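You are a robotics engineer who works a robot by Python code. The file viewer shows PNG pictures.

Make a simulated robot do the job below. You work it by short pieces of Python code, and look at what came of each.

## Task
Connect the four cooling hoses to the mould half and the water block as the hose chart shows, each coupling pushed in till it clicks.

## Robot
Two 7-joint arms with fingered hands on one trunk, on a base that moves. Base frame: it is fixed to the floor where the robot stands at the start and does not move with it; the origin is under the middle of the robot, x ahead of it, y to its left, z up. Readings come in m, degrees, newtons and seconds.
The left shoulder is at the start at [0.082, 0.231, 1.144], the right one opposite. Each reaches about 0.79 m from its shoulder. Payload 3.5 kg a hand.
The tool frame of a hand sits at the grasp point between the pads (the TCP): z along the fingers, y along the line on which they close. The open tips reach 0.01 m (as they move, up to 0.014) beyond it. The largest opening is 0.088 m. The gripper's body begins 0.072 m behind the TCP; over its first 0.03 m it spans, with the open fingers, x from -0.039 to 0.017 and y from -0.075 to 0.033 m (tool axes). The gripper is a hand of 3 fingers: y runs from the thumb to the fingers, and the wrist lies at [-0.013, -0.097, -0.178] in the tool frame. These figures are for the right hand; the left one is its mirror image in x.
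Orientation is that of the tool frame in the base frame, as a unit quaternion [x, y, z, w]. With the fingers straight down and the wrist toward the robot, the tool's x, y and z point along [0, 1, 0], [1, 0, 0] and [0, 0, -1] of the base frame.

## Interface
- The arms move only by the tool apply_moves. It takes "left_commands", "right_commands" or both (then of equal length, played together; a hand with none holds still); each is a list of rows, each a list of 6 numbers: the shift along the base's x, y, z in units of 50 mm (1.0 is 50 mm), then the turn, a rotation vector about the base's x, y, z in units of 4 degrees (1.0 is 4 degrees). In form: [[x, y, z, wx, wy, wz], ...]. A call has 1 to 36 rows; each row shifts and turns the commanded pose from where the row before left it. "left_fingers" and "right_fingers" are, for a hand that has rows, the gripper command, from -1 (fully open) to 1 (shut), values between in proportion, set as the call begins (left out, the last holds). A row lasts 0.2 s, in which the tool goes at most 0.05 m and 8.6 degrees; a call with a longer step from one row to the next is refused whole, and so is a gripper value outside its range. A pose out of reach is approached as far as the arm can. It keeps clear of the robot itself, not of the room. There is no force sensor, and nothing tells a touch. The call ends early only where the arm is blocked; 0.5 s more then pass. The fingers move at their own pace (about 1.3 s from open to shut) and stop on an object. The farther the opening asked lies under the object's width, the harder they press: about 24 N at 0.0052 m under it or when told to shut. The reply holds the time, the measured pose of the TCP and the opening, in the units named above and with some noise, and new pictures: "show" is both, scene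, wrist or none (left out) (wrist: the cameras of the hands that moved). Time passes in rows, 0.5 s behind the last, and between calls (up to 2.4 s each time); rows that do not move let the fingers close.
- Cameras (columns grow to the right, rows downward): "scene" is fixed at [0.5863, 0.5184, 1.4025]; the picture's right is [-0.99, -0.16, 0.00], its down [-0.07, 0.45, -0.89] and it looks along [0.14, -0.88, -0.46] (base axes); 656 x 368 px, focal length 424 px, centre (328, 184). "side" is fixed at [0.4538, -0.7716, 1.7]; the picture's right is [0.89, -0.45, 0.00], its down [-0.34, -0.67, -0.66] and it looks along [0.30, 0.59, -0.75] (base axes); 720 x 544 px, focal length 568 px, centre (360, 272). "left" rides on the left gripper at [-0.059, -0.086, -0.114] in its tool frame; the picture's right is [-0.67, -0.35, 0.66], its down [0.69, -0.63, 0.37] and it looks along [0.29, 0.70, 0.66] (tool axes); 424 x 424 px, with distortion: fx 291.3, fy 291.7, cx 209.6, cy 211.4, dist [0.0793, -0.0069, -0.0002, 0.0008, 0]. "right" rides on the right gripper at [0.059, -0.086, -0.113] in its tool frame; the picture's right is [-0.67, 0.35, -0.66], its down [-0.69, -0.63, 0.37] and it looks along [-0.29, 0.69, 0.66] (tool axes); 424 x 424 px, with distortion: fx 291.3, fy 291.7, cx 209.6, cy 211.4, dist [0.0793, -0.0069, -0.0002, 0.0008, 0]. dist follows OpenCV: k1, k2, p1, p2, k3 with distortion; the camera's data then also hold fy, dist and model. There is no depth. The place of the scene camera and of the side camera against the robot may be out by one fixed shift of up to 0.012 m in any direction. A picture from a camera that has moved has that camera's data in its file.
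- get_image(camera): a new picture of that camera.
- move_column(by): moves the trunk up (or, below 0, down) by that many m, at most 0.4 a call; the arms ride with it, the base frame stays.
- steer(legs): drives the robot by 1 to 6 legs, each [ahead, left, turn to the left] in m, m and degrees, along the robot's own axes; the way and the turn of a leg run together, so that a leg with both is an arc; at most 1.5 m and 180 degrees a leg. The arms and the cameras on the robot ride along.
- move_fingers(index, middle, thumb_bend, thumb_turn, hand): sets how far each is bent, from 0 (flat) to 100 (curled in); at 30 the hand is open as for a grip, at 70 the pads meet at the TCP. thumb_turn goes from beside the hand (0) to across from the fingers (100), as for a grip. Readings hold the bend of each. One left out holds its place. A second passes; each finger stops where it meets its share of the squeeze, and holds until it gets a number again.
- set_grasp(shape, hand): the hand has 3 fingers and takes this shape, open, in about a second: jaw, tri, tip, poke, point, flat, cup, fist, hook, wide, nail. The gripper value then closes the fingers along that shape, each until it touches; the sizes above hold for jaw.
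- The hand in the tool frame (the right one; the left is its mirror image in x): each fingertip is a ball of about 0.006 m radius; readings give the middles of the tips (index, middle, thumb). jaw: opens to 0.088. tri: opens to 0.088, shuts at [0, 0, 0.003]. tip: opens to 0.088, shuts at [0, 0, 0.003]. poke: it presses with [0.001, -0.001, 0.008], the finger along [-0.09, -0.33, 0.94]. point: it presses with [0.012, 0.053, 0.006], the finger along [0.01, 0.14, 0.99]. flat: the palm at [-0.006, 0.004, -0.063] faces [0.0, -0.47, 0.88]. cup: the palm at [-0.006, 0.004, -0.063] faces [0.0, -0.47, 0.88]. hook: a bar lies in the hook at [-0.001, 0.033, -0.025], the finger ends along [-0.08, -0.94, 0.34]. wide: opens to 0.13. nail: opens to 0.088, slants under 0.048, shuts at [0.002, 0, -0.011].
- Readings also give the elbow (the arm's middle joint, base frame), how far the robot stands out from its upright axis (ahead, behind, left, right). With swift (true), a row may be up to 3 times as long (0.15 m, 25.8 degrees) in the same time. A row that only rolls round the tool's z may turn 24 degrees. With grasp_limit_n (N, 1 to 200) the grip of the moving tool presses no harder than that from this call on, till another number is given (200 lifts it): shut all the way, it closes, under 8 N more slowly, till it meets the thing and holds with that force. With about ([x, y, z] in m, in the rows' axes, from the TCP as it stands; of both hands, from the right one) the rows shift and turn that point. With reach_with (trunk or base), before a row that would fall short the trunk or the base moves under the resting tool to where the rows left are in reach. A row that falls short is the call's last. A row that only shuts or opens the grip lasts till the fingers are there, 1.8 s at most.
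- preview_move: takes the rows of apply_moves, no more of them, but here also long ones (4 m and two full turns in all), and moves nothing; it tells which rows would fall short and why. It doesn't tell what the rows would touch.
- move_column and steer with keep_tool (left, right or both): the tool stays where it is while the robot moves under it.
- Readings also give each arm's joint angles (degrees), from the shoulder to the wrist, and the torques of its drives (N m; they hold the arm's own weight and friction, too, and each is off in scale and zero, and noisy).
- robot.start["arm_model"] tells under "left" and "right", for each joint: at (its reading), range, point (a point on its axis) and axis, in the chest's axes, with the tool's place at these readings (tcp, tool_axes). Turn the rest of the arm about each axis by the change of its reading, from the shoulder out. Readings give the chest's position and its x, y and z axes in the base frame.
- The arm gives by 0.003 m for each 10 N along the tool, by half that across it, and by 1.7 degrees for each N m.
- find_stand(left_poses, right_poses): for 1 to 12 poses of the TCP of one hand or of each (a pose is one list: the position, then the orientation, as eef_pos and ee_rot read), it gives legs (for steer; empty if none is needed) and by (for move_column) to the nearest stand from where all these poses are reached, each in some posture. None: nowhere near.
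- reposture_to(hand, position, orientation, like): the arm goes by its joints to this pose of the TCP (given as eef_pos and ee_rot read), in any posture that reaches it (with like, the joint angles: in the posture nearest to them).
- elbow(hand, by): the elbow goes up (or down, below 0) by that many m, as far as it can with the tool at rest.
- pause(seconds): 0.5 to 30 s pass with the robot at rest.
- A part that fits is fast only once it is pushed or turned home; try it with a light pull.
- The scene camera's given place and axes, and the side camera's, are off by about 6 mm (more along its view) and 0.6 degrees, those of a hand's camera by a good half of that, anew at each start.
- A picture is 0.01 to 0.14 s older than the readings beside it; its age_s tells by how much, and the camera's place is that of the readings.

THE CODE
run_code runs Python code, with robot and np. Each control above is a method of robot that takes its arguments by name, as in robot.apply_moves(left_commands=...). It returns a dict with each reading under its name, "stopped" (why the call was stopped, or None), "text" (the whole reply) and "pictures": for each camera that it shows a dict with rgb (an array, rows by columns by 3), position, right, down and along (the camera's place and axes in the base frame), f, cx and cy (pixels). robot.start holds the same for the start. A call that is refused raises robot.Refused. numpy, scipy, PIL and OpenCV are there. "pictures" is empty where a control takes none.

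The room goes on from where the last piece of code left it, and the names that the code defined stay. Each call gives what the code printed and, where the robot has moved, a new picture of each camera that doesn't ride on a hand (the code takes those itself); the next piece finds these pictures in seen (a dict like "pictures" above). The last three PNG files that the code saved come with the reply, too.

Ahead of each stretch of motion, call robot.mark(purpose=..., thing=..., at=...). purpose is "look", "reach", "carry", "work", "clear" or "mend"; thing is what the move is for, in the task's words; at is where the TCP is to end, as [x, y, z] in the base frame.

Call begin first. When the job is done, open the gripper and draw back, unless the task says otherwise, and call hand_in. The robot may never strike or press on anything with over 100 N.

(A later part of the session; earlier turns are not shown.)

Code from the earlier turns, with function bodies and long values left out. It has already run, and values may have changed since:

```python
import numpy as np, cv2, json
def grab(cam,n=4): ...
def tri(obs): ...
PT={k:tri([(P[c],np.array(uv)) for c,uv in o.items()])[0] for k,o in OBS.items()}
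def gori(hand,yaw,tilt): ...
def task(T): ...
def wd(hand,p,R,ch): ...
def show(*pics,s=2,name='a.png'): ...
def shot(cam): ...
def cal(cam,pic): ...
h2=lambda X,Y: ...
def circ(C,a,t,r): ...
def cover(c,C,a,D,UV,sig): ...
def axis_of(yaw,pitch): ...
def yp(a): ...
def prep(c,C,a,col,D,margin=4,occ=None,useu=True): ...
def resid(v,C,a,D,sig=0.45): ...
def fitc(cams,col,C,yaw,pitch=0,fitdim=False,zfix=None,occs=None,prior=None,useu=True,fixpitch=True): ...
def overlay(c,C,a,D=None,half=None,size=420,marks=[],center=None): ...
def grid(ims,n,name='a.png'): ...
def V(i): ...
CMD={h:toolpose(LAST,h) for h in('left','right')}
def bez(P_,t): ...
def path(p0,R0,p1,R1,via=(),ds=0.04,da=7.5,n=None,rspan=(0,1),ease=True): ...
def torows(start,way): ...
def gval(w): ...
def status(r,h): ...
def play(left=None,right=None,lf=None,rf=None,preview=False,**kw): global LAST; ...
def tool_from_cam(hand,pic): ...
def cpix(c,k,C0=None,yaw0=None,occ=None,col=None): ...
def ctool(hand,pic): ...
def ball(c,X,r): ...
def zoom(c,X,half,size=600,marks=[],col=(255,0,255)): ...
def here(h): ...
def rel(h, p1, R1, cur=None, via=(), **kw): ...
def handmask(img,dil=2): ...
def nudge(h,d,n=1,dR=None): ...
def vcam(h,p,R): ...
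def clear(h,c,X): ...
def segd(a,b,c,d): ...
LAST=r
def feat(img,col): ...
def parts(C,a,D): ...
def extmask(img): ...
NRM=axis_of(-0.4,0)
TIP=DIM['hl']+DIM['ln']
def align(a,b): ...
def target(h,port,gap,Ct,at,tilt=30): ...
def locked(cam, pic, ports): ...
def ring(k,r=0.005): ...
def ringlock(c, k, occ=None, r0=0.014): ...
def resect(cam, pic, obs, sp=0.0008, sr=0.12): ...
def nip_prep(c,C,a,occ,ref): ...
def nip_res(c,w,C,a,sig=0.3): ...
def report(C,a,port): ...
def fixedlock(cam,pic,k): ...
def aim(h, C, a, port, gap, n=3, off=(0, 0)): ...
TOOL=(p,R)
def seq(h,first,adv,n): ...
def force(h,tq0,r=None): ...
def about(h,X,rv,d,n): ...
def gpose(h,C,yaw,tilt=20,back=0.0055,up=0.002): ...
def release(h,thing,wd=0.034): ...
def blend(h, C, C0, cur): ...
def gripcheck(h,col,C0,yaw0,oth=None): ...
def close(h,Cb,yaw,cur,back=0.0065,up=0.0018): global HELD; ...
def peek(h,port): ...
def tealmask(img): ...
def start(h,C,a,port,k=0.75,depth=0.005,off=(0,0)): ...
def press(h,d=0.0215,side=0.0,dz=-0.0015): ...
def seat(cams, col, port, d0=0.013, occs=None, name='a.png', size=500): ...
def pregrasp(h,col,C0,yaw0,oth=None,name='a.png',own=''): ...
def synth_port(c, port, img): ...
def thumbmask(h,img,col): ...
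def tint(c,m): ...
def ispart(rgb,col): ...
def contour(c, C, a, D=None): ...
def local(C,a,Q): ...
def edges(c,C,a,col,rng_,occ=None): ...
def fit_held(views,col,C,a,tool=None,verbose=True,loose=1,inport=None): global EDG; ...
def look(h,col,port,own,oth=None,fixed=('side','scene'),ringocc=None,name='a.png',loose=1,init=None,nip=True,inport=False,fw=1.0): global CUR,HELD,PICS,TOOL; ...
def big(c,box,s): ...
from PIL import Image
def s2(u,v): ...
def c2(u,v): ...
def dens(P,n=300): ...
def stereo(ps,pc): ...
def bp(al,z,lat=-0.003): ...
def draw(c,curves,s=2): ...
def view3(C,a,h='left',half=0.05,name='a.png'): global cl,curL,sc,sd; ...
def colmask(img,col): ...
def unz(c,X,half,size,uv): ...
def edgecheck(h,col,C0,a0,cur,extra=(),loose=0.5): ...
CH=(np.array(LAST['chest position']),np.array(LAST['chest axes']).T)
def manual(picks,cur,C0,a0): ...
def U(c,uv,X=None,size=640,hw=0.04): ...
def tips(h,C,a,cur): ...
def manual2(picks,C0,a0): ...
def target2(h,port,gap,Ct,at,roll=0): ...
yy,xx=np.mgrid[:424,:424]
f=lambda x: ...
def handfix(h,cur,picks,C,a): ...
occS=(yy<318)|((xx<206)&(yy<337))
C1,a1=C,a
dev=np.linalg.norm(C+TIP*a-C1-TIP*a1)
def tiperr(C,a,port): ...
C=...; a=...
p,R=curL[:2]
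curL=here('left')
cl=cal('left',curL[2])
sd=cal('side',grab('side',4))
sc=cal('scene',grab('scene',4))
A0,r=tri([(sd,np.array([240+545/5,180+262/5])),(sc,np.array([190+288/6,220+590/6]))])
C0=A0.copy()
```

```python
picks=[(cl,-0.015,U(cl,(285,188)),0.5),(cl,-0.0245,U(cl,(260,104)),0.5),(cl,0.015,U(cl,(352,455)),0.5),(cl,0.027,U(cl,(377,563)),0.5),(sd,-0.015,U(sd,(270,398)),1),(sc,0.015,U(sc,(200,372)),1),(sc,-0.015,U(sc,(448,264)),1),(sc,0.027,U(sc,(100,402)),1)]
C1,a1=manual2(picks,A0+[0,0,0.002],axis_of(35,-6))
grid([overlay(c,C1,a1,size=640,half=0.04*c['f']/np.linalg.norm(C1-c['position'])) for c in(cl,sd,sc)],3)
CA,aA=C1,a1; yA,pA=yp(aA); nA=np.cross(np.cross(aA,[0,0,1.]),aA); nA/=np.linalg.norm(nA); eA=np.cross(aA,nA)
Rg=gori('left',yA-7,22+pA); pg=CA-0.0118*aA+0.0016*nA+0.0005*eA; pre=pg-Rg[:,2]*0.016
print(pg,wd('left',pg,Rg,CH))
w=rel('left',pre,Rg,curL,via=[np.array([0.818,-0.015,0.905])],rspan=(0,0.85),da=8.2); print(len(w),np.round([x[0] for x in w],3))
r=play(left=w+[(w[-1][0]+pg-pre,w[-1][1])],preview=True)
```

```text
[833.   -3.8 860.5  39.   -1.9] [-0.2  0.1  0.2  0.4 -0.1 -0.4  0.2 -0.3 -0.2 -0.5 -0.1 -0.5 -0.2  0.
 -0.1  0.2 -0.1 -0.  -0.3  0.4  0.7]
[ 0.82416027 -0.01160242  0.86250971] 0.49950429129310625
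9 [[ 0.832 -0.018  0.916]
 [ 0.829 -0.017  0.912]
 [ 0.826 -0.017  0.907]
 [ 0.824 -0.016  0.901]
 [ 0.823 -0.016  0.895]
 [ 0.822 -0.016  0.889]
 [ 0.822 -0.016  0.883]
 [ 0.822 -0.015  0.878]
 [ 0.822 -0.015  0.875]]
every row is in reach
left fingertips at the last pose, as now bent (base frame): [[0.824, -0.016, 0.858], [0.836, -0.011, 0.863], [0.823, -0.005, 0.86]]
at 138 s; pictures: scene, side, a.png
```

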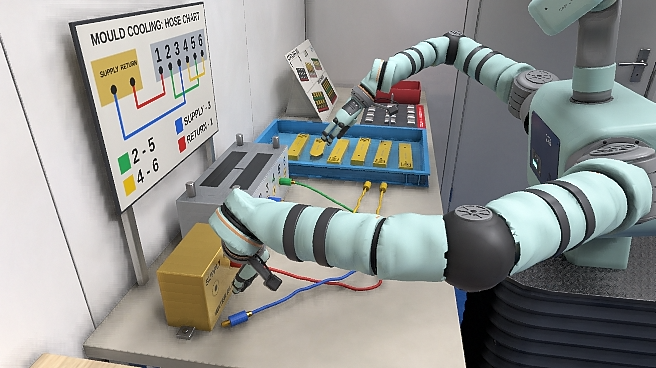

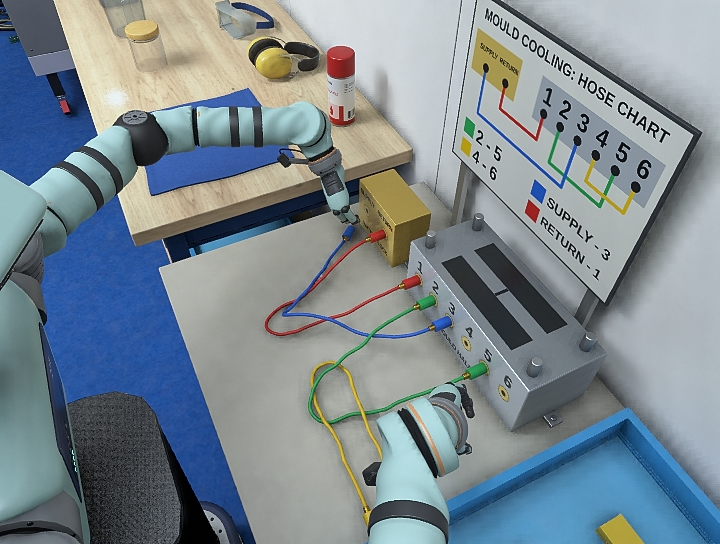

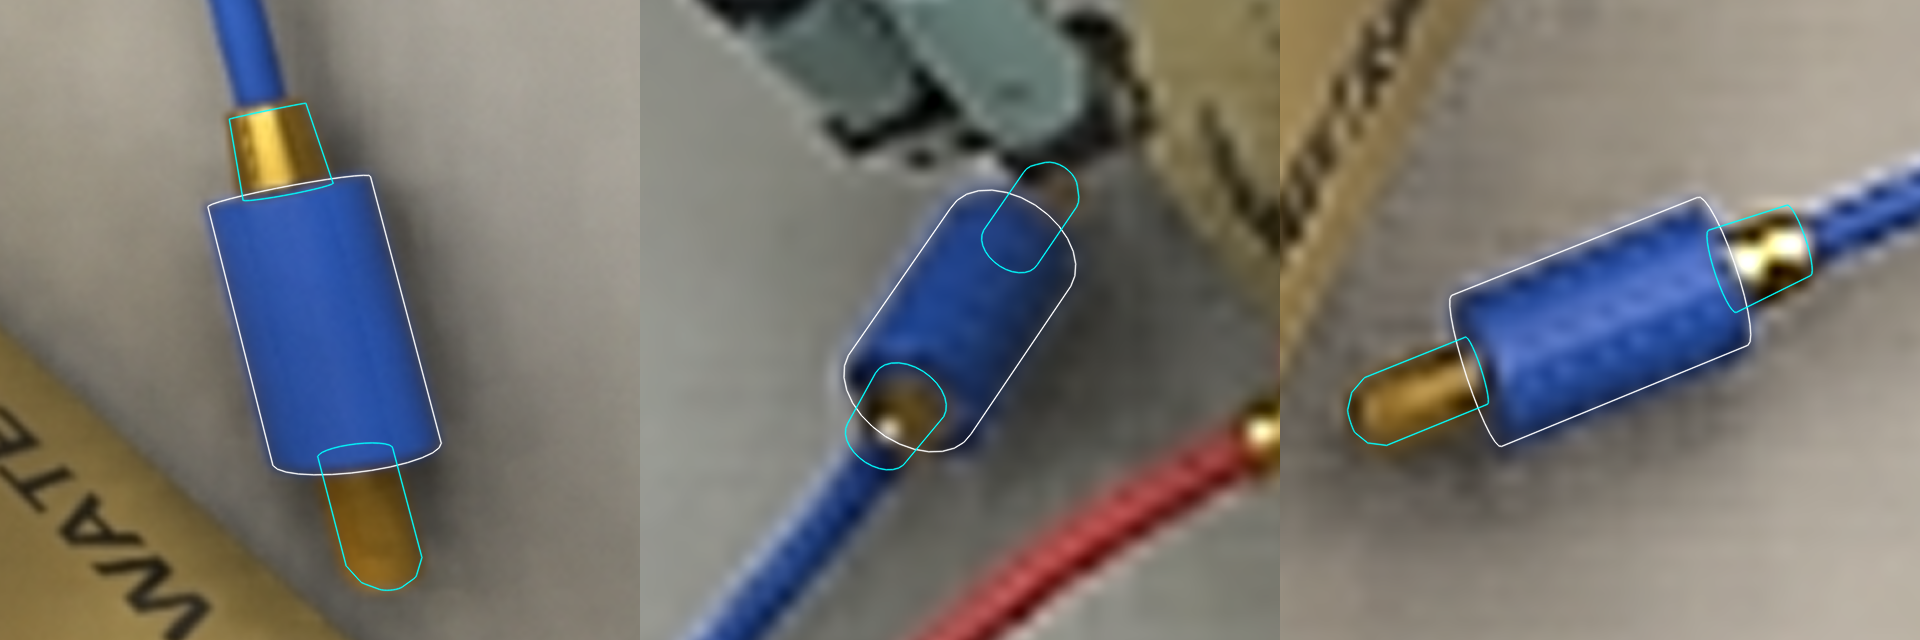

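```python
robot.mark(purpose='mend',thing='blue hose coupling that slid from the fingers: grip it at the rear edge',at=[float(v) for v in pg])
play(left=w,lf=gval(0.031))
curL=view3(CA,aA,half=0.04); tips('left',CA,aA,curL); print('by eef'); tips('left',CA,aA,(np.array(LAST['left_eef_pos']),curL[1]))
C0=CA.copy(); grid([zoom(c,C0,0.04*c['f']/np.linalg.norm(C0-c['position']),640) for c in(cl,sd,sc)],3,'c.png')
```

```text
left t 139.9 pos [ 0.8215 -0.0148  0.878 ] err mm [-0.2  0.6  2.6] deg [-0.17  0.28 -0.4 ] w 0.0309 stop None
   q [85.2, 71.2, -89.8, 80.8, 117.3, -33.1, -37.0] tq [18.49, 5.52, 2.82, -1.48, -0.02, 0.3, 0.11] elbow [0.4683, 0.1371, 1.1471] tips [[-0.0047, 0.0205, 0.0036], [0.0093, 0.0219, 0.0016], [-0.0002, -0.0227, 0.0018]]
[ 0.8203 -0.0146  0.8771]
  tcp s -17.1 right 0.4 u 16.0
  index s -22.7 right 20.4 u 10.8
  middle s -10.7 right 23.3 u 17.9
  thumb s -13.8 right -22.1 u 14.4
by eef
  tcp s -16.4 right 1.3 u 16.9
  index s -21.9 right 21.3 u 11.8
  middle s -10.0 right 24.2 u 18.9
  thumb s -13.1 right -21.2 u 15.3
at 140 s; pictures: scene, side, a.png, c.png
```

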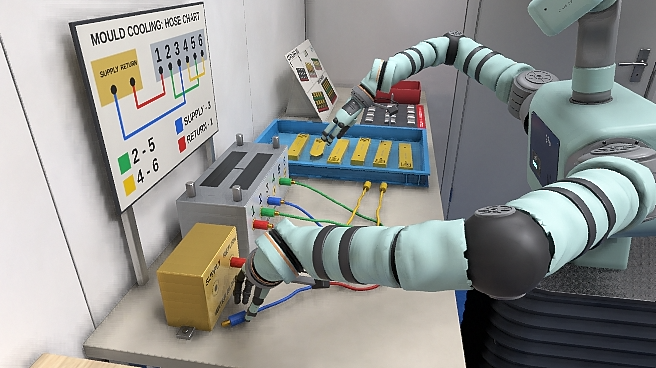

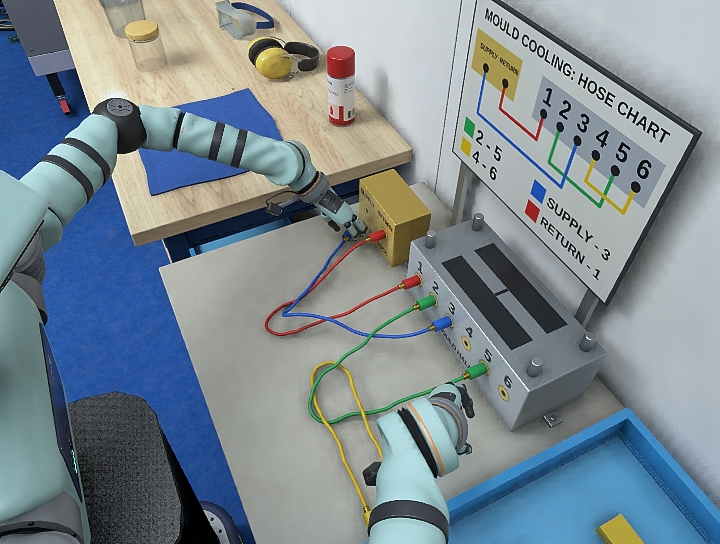

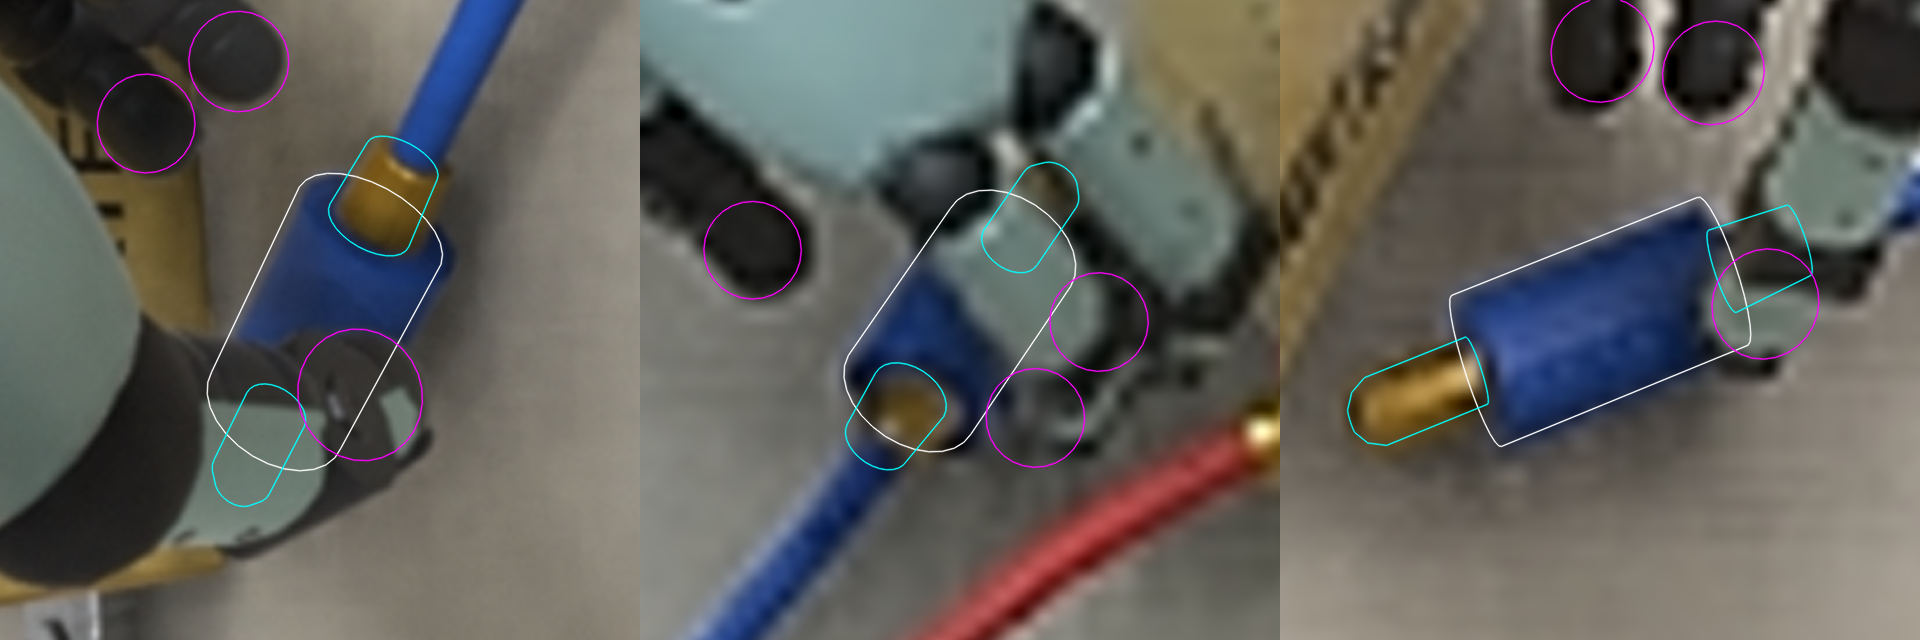

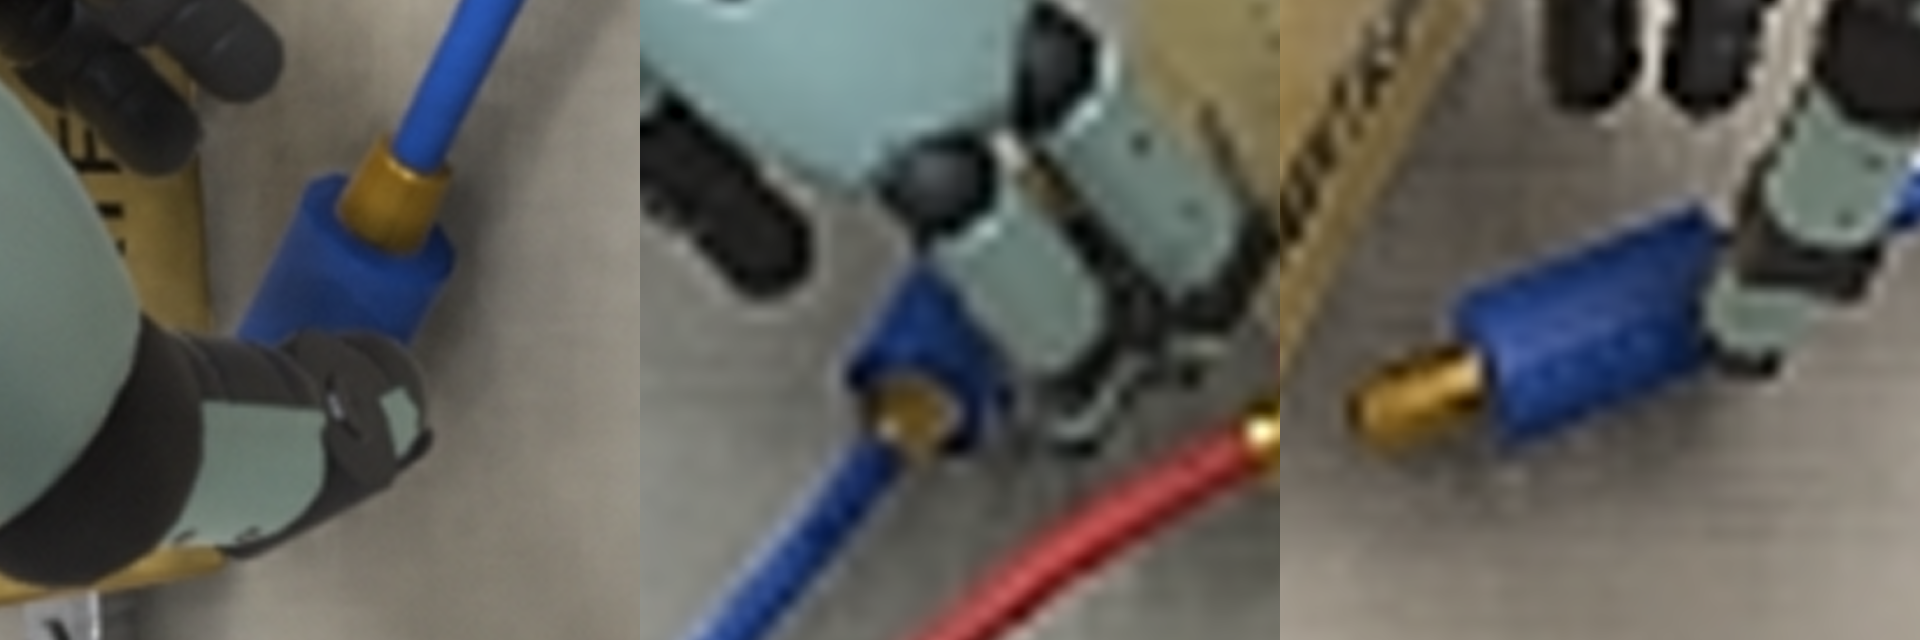

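```python
cur2=handfix('left',curL,[(-0.015,U(cl,(381,222))),(-0.0245,U(cl,(417,160)))],CA,aA); tips('left',CA,aA,cur2)
mv=pg-cur2[0]; print(mv); play(left=nudge('left',mv,2))
curL=view3(CA,aA,half=0.04); tips('left',CA,aA,curL); print('by eef'); tips('left',CA,aA,(np.array(LAST['left_eef_pos']),curL[1]))
grid([zoom(c,C0,0.04*c['f']/np.linalg.norm(C0-c['position']),640) for c in(cl,sd,sc)],3,'c.png')
```

```text
hand shift [ 1.1 -0.   1. ] [ 0.1  0.4 -0.6 -0.2  1.1 -0.   1.  -0.1  0.2  0.1]
  tcp s -16.3 right 1.1 u 17.0
  index s -21.9 right 21.1 u 11.8
  middle s -9.9 right 24.0 u 18.9
  thumb s -13.0 right -21.3 u 15.4
[ 0.00273334  0.0030237  -0.01556417]
left t 140.6 pos [ 0.8235 -0.0115  0.8626] err mm [-0.9  0.9  2.7] deg [-0.03  0.2  -0.38] w 0.0309 stop None
   q [83.0, 69.9, -88.7, 78.8, 117.8, -32.4, -39.5] tq [17.07, 5.15, 2.97, -1.73, -0.01, 0.36, 0.15] elbow [0.4731, 0.1347, 1.1347] tips [[-0.0054, 0.0214, 0.0032], [0.0093, 0.0219, 0.0016], [-0.0002, -0.0227, 0.0018]]
[ 0.8231 -0.0123  0.8611]
  tcp s -13.0 right 0.4 u 0.1
  index s -19.5 right 21.1 u -4.9
  middle s -6.6 right 23.3 u 2.1
  thumb s -9.7 right -22.1 u -1.5
by eef
  tcp s -12.3 right 0.0 u 1.7
  index s -18.7 right 20.7 u -3.4
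  middle s -5.8 right 22.9 u 3.6
  thumb s -8.9 right -22.5 u 0.0
at 141 s; pictures: scene, side, a.png, c.png
```

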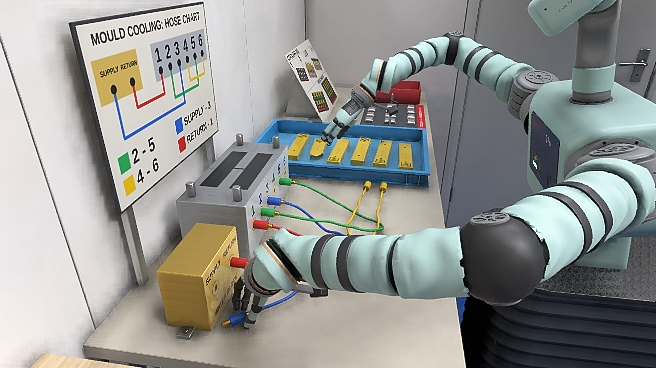

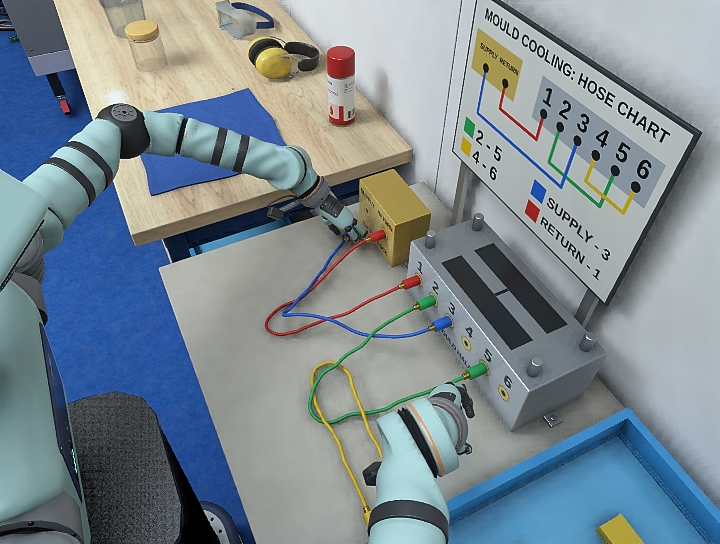

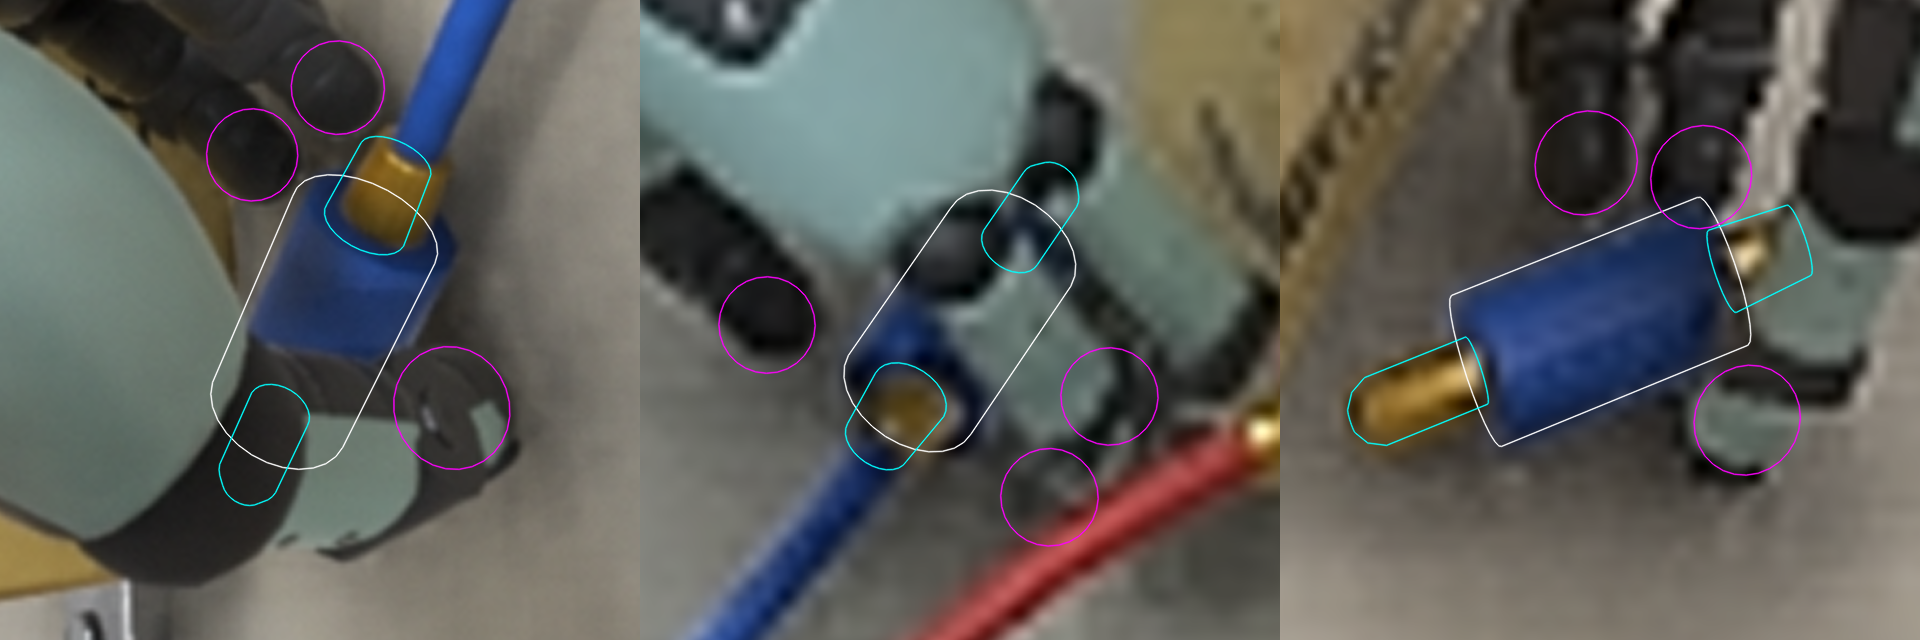

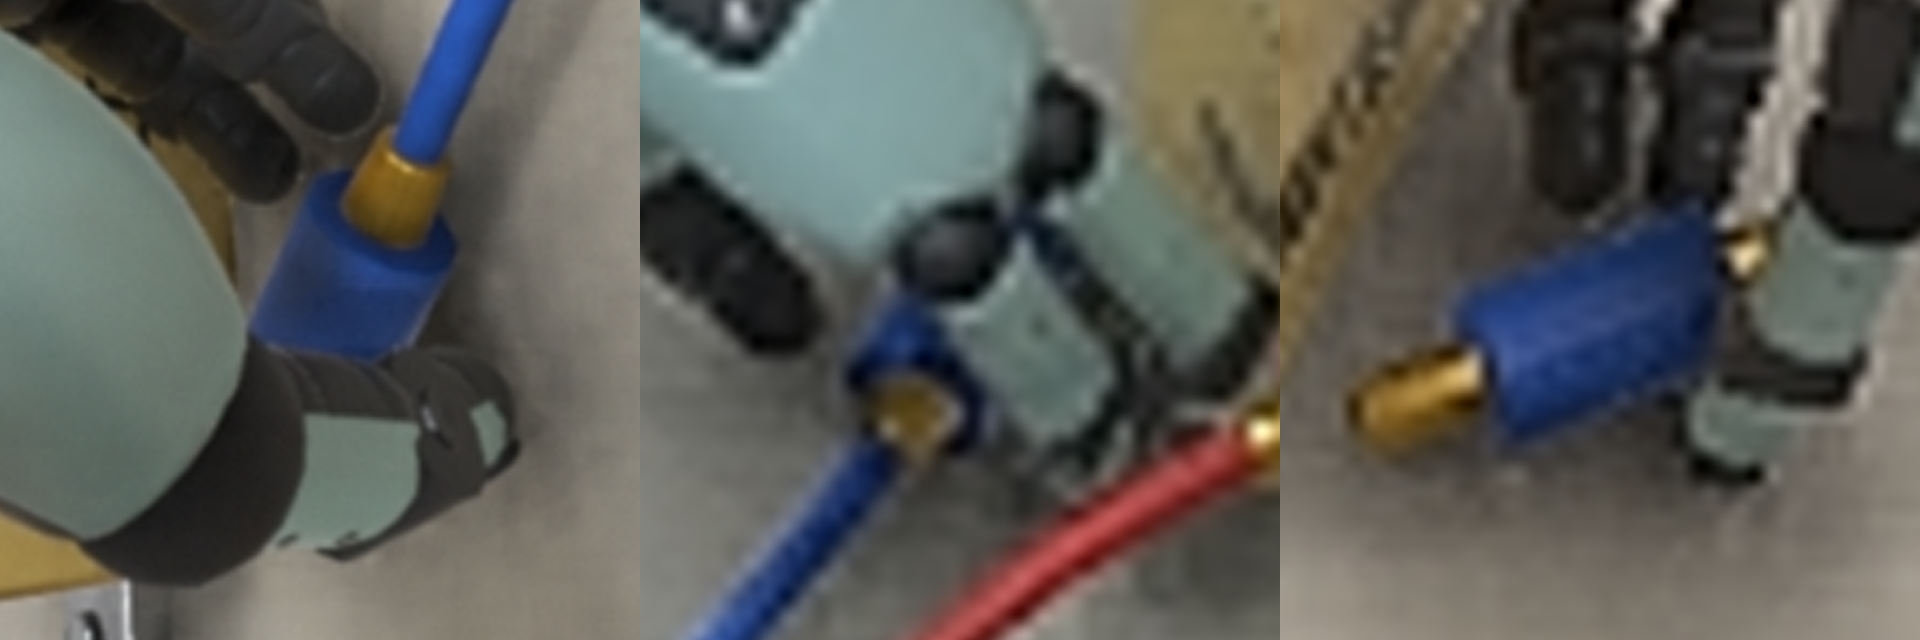

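```python
cur2=handfix('left',curL,[(-0.015,U(cl,(383,220))),(-0.0245,U(cl,(418,152)))],CA,aA); tips('left',CA,aA,cur2)
d=cur2[0]-CA; mv=aA*np.clip(-0.0118-d@aA,-0.001,0.001)+nA*np.clip(0.0014-d@nA,-0.0008,0.0008)+eA*0.0005; print(mv)
w=nudge('left',mv); play(left=w*7,lf=1.0)
curL=view3(CA,aA,half=0.04)
grid([zoom(c,C0,0.04*c['f']/np.linalg.norm(C0-c['position']),640) for c in(cl,sd,sc)],3,'c.png')
```

```text
hand shift [1.1 0.5 1.9] [-0.  -0.4 -1.3  0.6  1.1  0.5  1.9  0.8 -0.4  0.5]
  tcp s -11.9 right 0.7 u 2.1
  index s -18.4 right 21.4 u -3.0
  middle s -5.5 right 23.5 u 4.0
  thumb s -8.6 right -21.8 u 0.4
[ 0.00040101 -0.0003187  -0.00070273]
left t 143.1 pos [ 0.8235 -0.0114  0.8623] err mm [-1.3  1.3  3.1] deg [-0.21  0.13  0.06] w 0.0083 stop None
   q [83.1, 69.9, -89.0, 78.8, 117.2, -31.8, -38.7] tq [15.62, 5.21, 1.54, -1.27, 0.09, -0.15, 0.2] elbow [0.4731, 0.1347, 1.1347] tips [[-0.0068, 0.0087, 0.0026], [0.0087, 0.0126, 0.0028], [0.0025, -0.0127, 0.0022]]
[ 0.8234 -0.0118  0.8615]
at 143 s; pictures: scene, side, a.png, c.png
```

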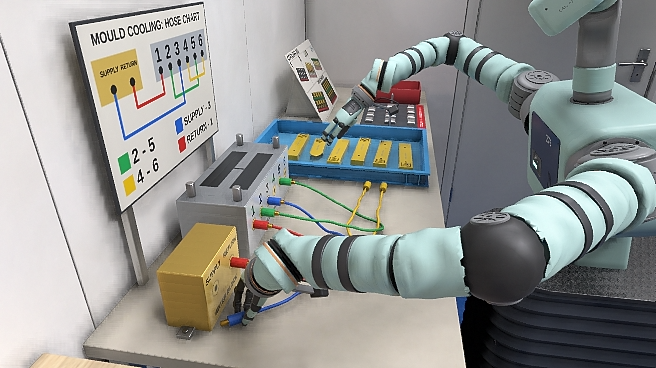

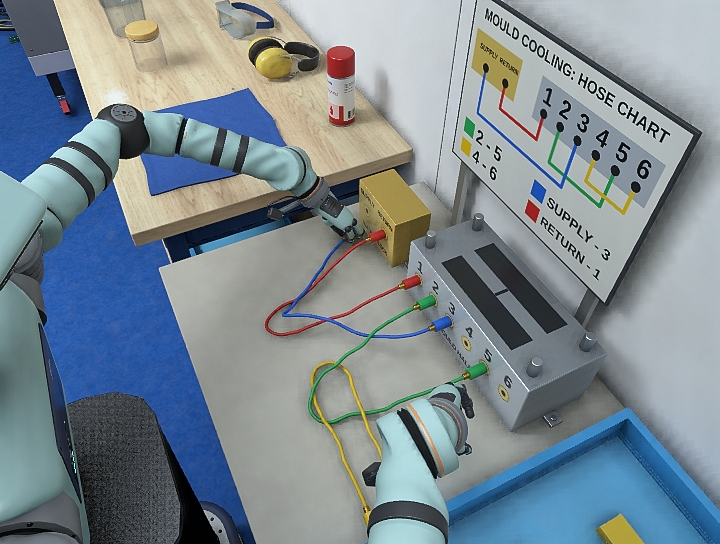

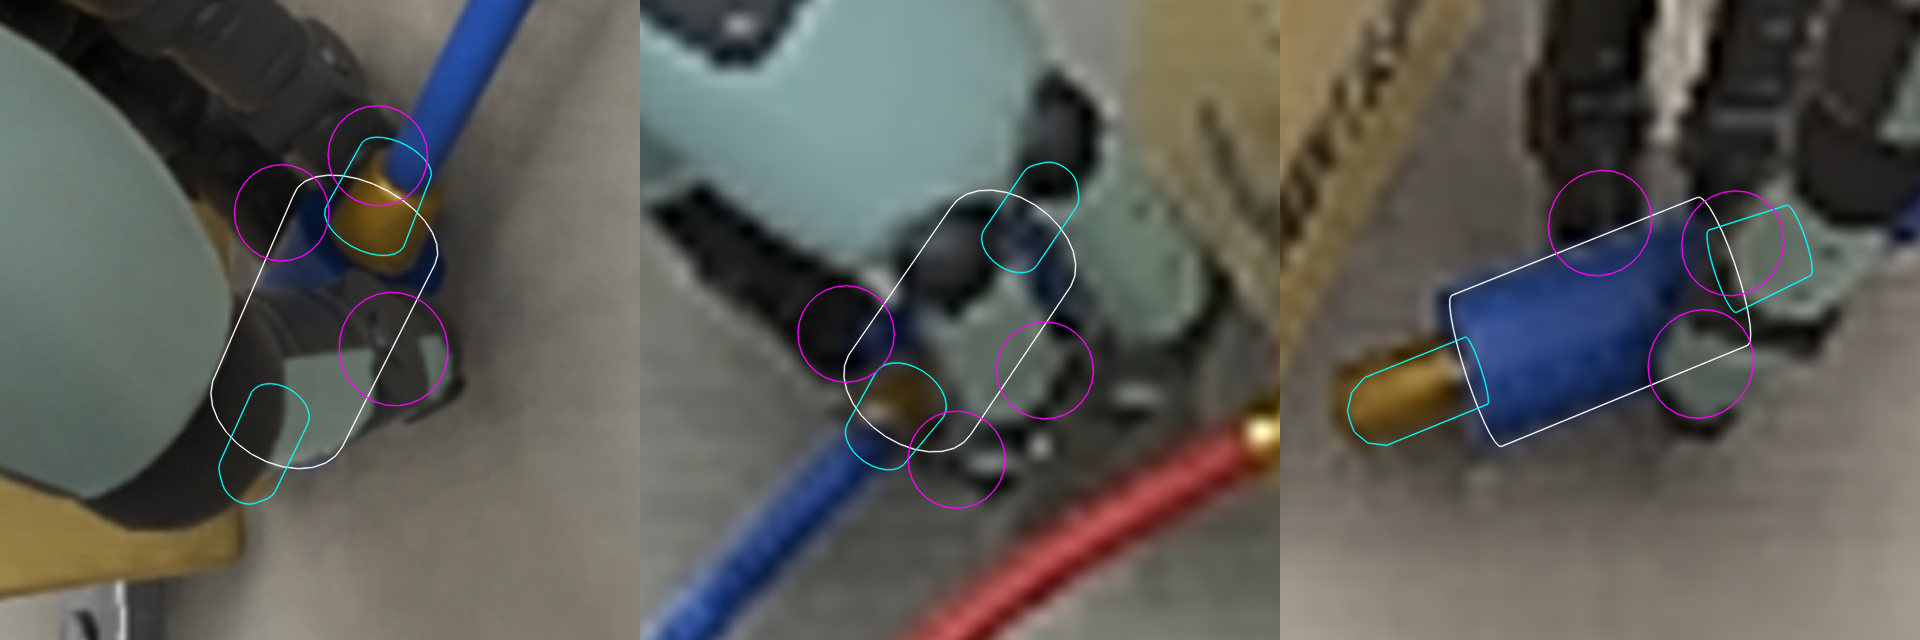

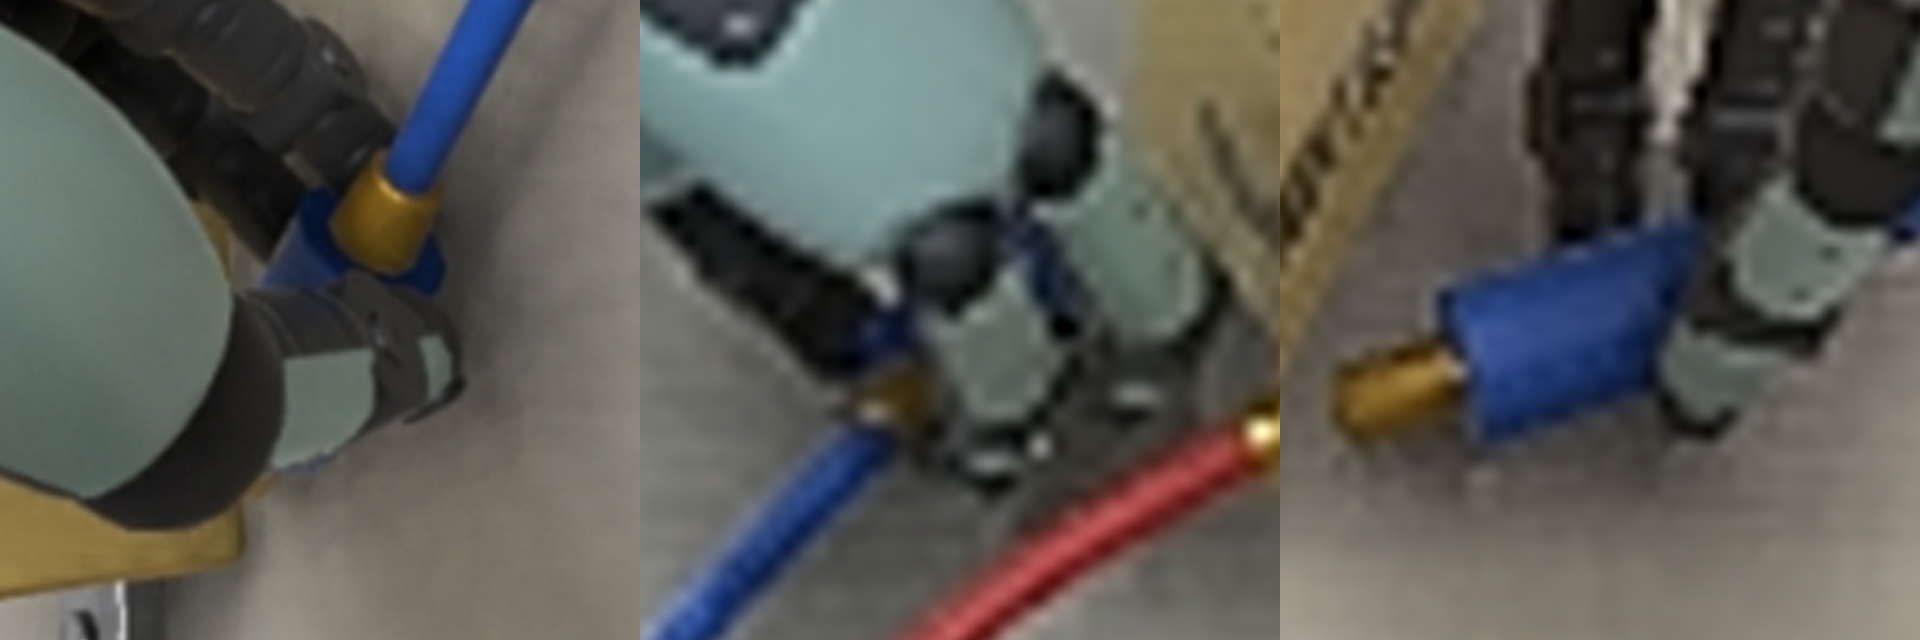

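```python
picks=[(cl,-0.015,U(cl,(375,243))+[-2.2,0.3],0.4),(cl,-0.0245,U(cl,(408,180))+[-2.2,0.3],0.4),(sd,-0.0245,U(sd,(238,418)),1),(sc,0.015,U(sc,(182,368)),1),(sc,0.027,U(sc,(82,402)),1)]
C1,a1=manual2(picks,CA+aA*0.002,aA); p=(np.array(LAST['left_eef_pos'])*2+curL[0])/3; R=curL[1]; tips('left',C1,a1,(p,R))
HELD=dict(Ct=R.T@(C1-p),at=R.T@a1); print(HELD)
at=HELD['at']+[-0.015,-0.02,0.04]; HELD['at']=at/np.linalg.norm(at); HELD['Ct'][2]+=0.0005
pt,Rt=target2('left','S',0.008,HELD['Ct'],HELD['at'],9); print(pt,wd('left',pt+NRM*0.033,Rt,CH))
w=rel('left',pt,Rt,(p,R),via=[p+np.array([-0.012,0,0.025]),pt-NRM*0.008],rspan=(0.05,0.95),ds=0.016,da=7); print(np.round([x[0] for x in w],3))
r=play(left=w+seq('left',w[-1:],0.034,2),preview=True)
if 'every row is in reach' in r['text']:
    robot.mark(purpose='carry',thing='blue hose coupling to SUPPLY',at=[float(v) for v in pt])
    play(left=w); TQ0=np.array(LAST['left_joint torques'])
    occS=(yy<322)|((xx<206)&(yy<337))
    C,a=look('left','blue','S','',None,ringocc=occS)
```

```text
[ 8.339e+02 -2.400e+00  8.610e+02  3.600e+01 -8.000e-01] [-0.2 -0.1 -0.2  0.  -0.5  0.7 -0.1  0.1 -0.3  0.2 -0.1  0.   0.2 -0.3
  0.2]
  tcp s -13.8 right 1.2 u 0.9
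  index s -19.8 right 9.5 u -4.0
  middle s -5.6 right 14.4 u 1.4
  thumb s -9.9 right -11.2 u -0.3
{'Ct': array([ 0.01247663, -0.00213013,  0.00574278]), 'at': array([ 0.93085327, -0.06645513,  0.3592992 ])}
[ 0.8183264  -0.01312182  0.91597113] 0.5613300387242044
[[ 0.823 -0.013  0.863]
 [ 0.821 -0.013  0.869]
 [ 0.818 -0.013  0.878]
 [ 0.816 -0.013  0.887]
 [ 0.815 -0.014  0.896]
 [ 0.815 -0.014  0.904]
 [ 0.816 -0.014  0.911]
 [ 0.82  -0.014  0.913]]
every row is in reach
left fingertips at the last pose, as now bent (base frame): [[0.847, -0.019, 0.909], [0.861, -0.025, 0.914], [0.856, 0.0, 0.916]]
left t 145.2 pos [ 0.82   -0.0124  0.9161] err mm [0.3 1.9 3. ] deg [-0.12  0.44  0.06] w 0.0077 stop None
   q [83.8, 66.8, -75.8, 66.2, 143.6, -70.0, -77.3] tq [19.39, 5.15, 2.23, -0.98, 0.14, 0.25, 0.19] elbow [0.4869, 0.1209, 1.1346] tips [[-0.0057, 0.008, 0.0044], [0.0103, 0.0115, 0.0038], [0.0017, -0.0133, 0.0018]]
ring S 36 [ 0.48 -0.33 13.16]
left resect [-0.41 -0.22  0.07] [ 0.02 -0.03  0.01] res px [-0.01 -0.01]
shifts px [ 0.06 -0.01  0.13  0.21 -0.1  -0.06] sd [0.31 0.28 0.33 0.27 0.29] edges [89]
nipple tip from port S: ahead -7.0 left 3.2 up -3.3 mm; yaw 3.9 pitch -1.8
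in tool [12.2 -1.8  8. ] was [12.5 -2.1  6.2] axis [ 0.891 -0.151  0.429] was [ 0.913 -0.086  0.398]
at 145 s; pictures: scene, side, a.png
```

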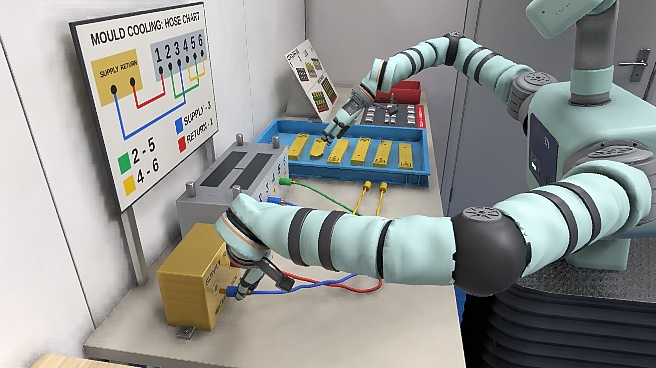

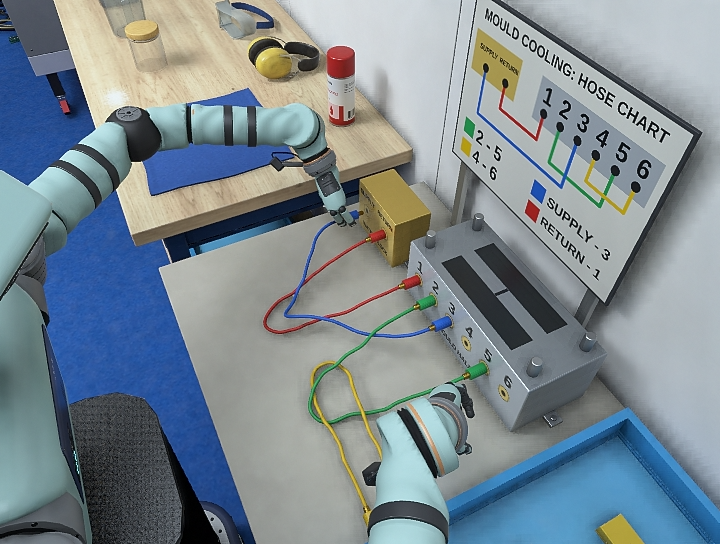

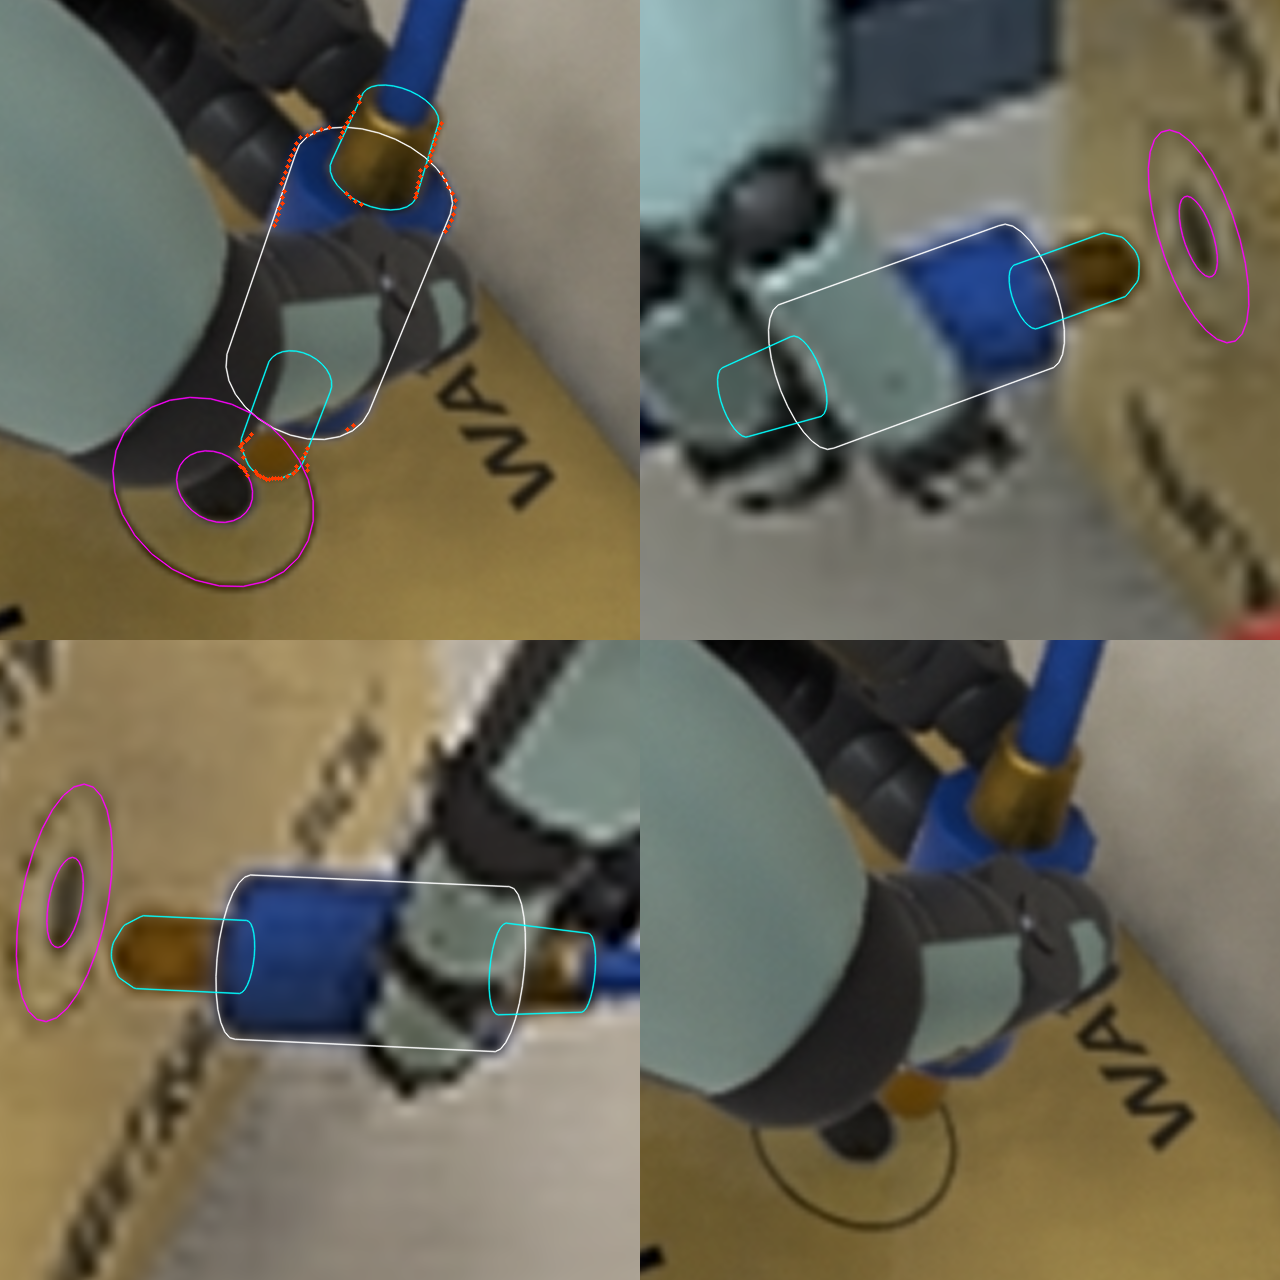

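```python
C1,a1=C,a
C,a=look('left','blue','S','',None,ringocc=occS,init=(C1,a1),name='b.png')
dev=np.linalg.norm(C+TIP*a-C1-TIP*a1); print('dev',dev,len(EDG[0]['Q']))
if dev<0.002 and len(EDG[0]['Q'])>60:
    aa=a*0.85+NRM*0.15; aa/=np.linalg.norm(aa); Cq=C+TIP*(a-aa)
    w=aim('left',Cq,aa,'S',0.003,n=2)
    robot.mark(purpose='carry',thing='blue hose coupling to SUPPLY (line up)',at=[float(v) for v in w[-1][0]])
    play(left=w); TQ0=np.array(LAST['left_joint torques'])
    C,a=look('left','blue','S','',None,ringocc=(yy<328),name='b.png')
    e,g=tiperr(C,a,'S'); print(e,g)
    if np.linalg.norm(e)<0.0016 and len(EDG[0]['Q'])>60 and -0.005<g<-0.001:
        robot.mark(purpose='work',thing='push blue hose coupling into SUPPLY till it clicks',at=[float(v) for v in TOOL[0]+NRM*0.018])
        pc,Rc=CMD['left']; w=[(pc+NRM*d-e,Rc) for d in(0.0015,0.005,0.006-g)]
        play(left=w); F=force('left',TQ0)
        if F[0]<6:
            press('left',0.0185,side=0.001,dz=-0.003)
            C,a=look('left','blue','S','',None,nip=False,inport=True,init=(PT['S']-NRM*0.0165,NRM),ringocc=(yy<316))
```

```text
ring S 36 [ 0.48 -0.34 13.16]
left resect [-0.41 -0.22  0.07] [ 0.02 -0.03  0.01] res px [-0.01 -0.01]
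shifts px [ 0.09 -0.01  0.09  0.12 -0.1  -0.1 ] sd [0.29 0.26 0.31 0.27 0.3 ] edges [87]
nipple tip from port S: ahead -6.9 left 3.2 up -3.4 mm; yaw 4.0 pitch -1.7
in tool [12.2 -1.7  8.2] was [12.2 -1.8  8. ] axis [ 0.89  -0.152  0.429] was [ 0.891 -0.151  0.429]
dev 0.00017090495789217876 87
left t 146.0 pos [ 0.8228 -0.0127  0.9165] err mm [-0.6  2.2  1.1] deg [-0.3   0.19 -0.12] w 0.0077 stop None
   q [83.0, 66.0, -74.1, 64.5, 144.8, -71.7, -81.8] tq [18.92, 6.22, 2.7, -1.28, 0.16, 0.26, 0.1] elbow [0.4892, 0.1148, 1.1298] tips [[-0.0057, 0.008, 0.0044], [0.0103, 0.0115, 0.0038], [0.0017, -0.0133, 0.0018]]
ring S 37 [ 1.59  0.02 13.06]
left resect [-0.65 -0.9   0.32] [ 0.06 -0.04  0.02] res px [-0.02 -0.03]
shifts px [ 0.05  0.14  0.11  0.28  0.04 -0.08] sd [0.29 0.31 0.34 0.28 0.32] edges [86]
nipple tip from port S: ahead -2.5 left -1.1 up -1.0 mm; yaw 0.1 pitch -0.1
in tool [11.6 -1.4  6.9] was [12.2 -1.7  8.2] axis [ 0.891 -0.146  0.429] was [ 0.89  -0.152  0.429]
[-7.37859185e-06 -1.05688826e-03 -9.70702581e-04] -0.0025036665534186034
left t 147.1 pos [ 0.8304 -0.0113  0.9181] err mm [-1.6  2.6  1.7] deg [-0.3   0.19 -0.12] w 0.0076 stop None
   q [83.4, 64.1, -73.7, 60.7, 145.5, -73.6, -82.6] tq [21.58, 5.03, 2.76, -1.65, 0.02, 0.66, 0.01] elbow [0.4944, 0.1114, 1.1295] tips [[-0.0057, 0.008, 0.0044], [0.0103, 0.0115, 0.0038], [0.0017, -0.0133, 0.0018]]
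force by hand [ 3.3 -0.6 -0.6] res [-2.12  0.72  0.33  0.12  0.08  0.04 -0.01]
left t 148.8 pos [ 0.8422 -0.0104  0.9179] err mm [-8.3  2.6  4.5] deg [-0.26  0.3  -0.23] w 0.0076 stop None
   q [82.7, 58.9, -69.9, 51.9, 144.9, -78.6, -83.5] tq [25.17, 5.67, 2.97, -3.75, -0.79, 3.12, -0.28] elbow [0.5074, 0.0908, 1.1218] tips [[-0.0041, 0.0091, 0.0039], [0.0075, 0.0124, 0.0042], [0.0001, -0.0129, 0.0023]]
force by hand [21.2  0.1 -3.5] res [-3.5  -0.16  1.42  0.09  0.09 -0.25 -0.26]
ring S 20 [-0.99  0.04 13.17]
left resect [ 0.46  0.54 -0.17] [-0.04  0.03 -0.01] res px [0.02 0.02]
shifts px [-0.06 -0.08  0.02  0.16 -0.11  0.06] sd [0.36 0.34 0.38 0.43 0.48] edges [70]
nipple tip from port S: ahead 13.3 left -0.6 up -1.1 mm; yaw -2.3 pitch -3.0
in tool [ 9.5 -2.7  7.3] was [11.6 -1.4  6.9] axis [ 0.877 -0.102  0.47 ] was [ 0.891 -0.146  0.429]
at 149 s; pictures: scene, side, b.png, a.png
```

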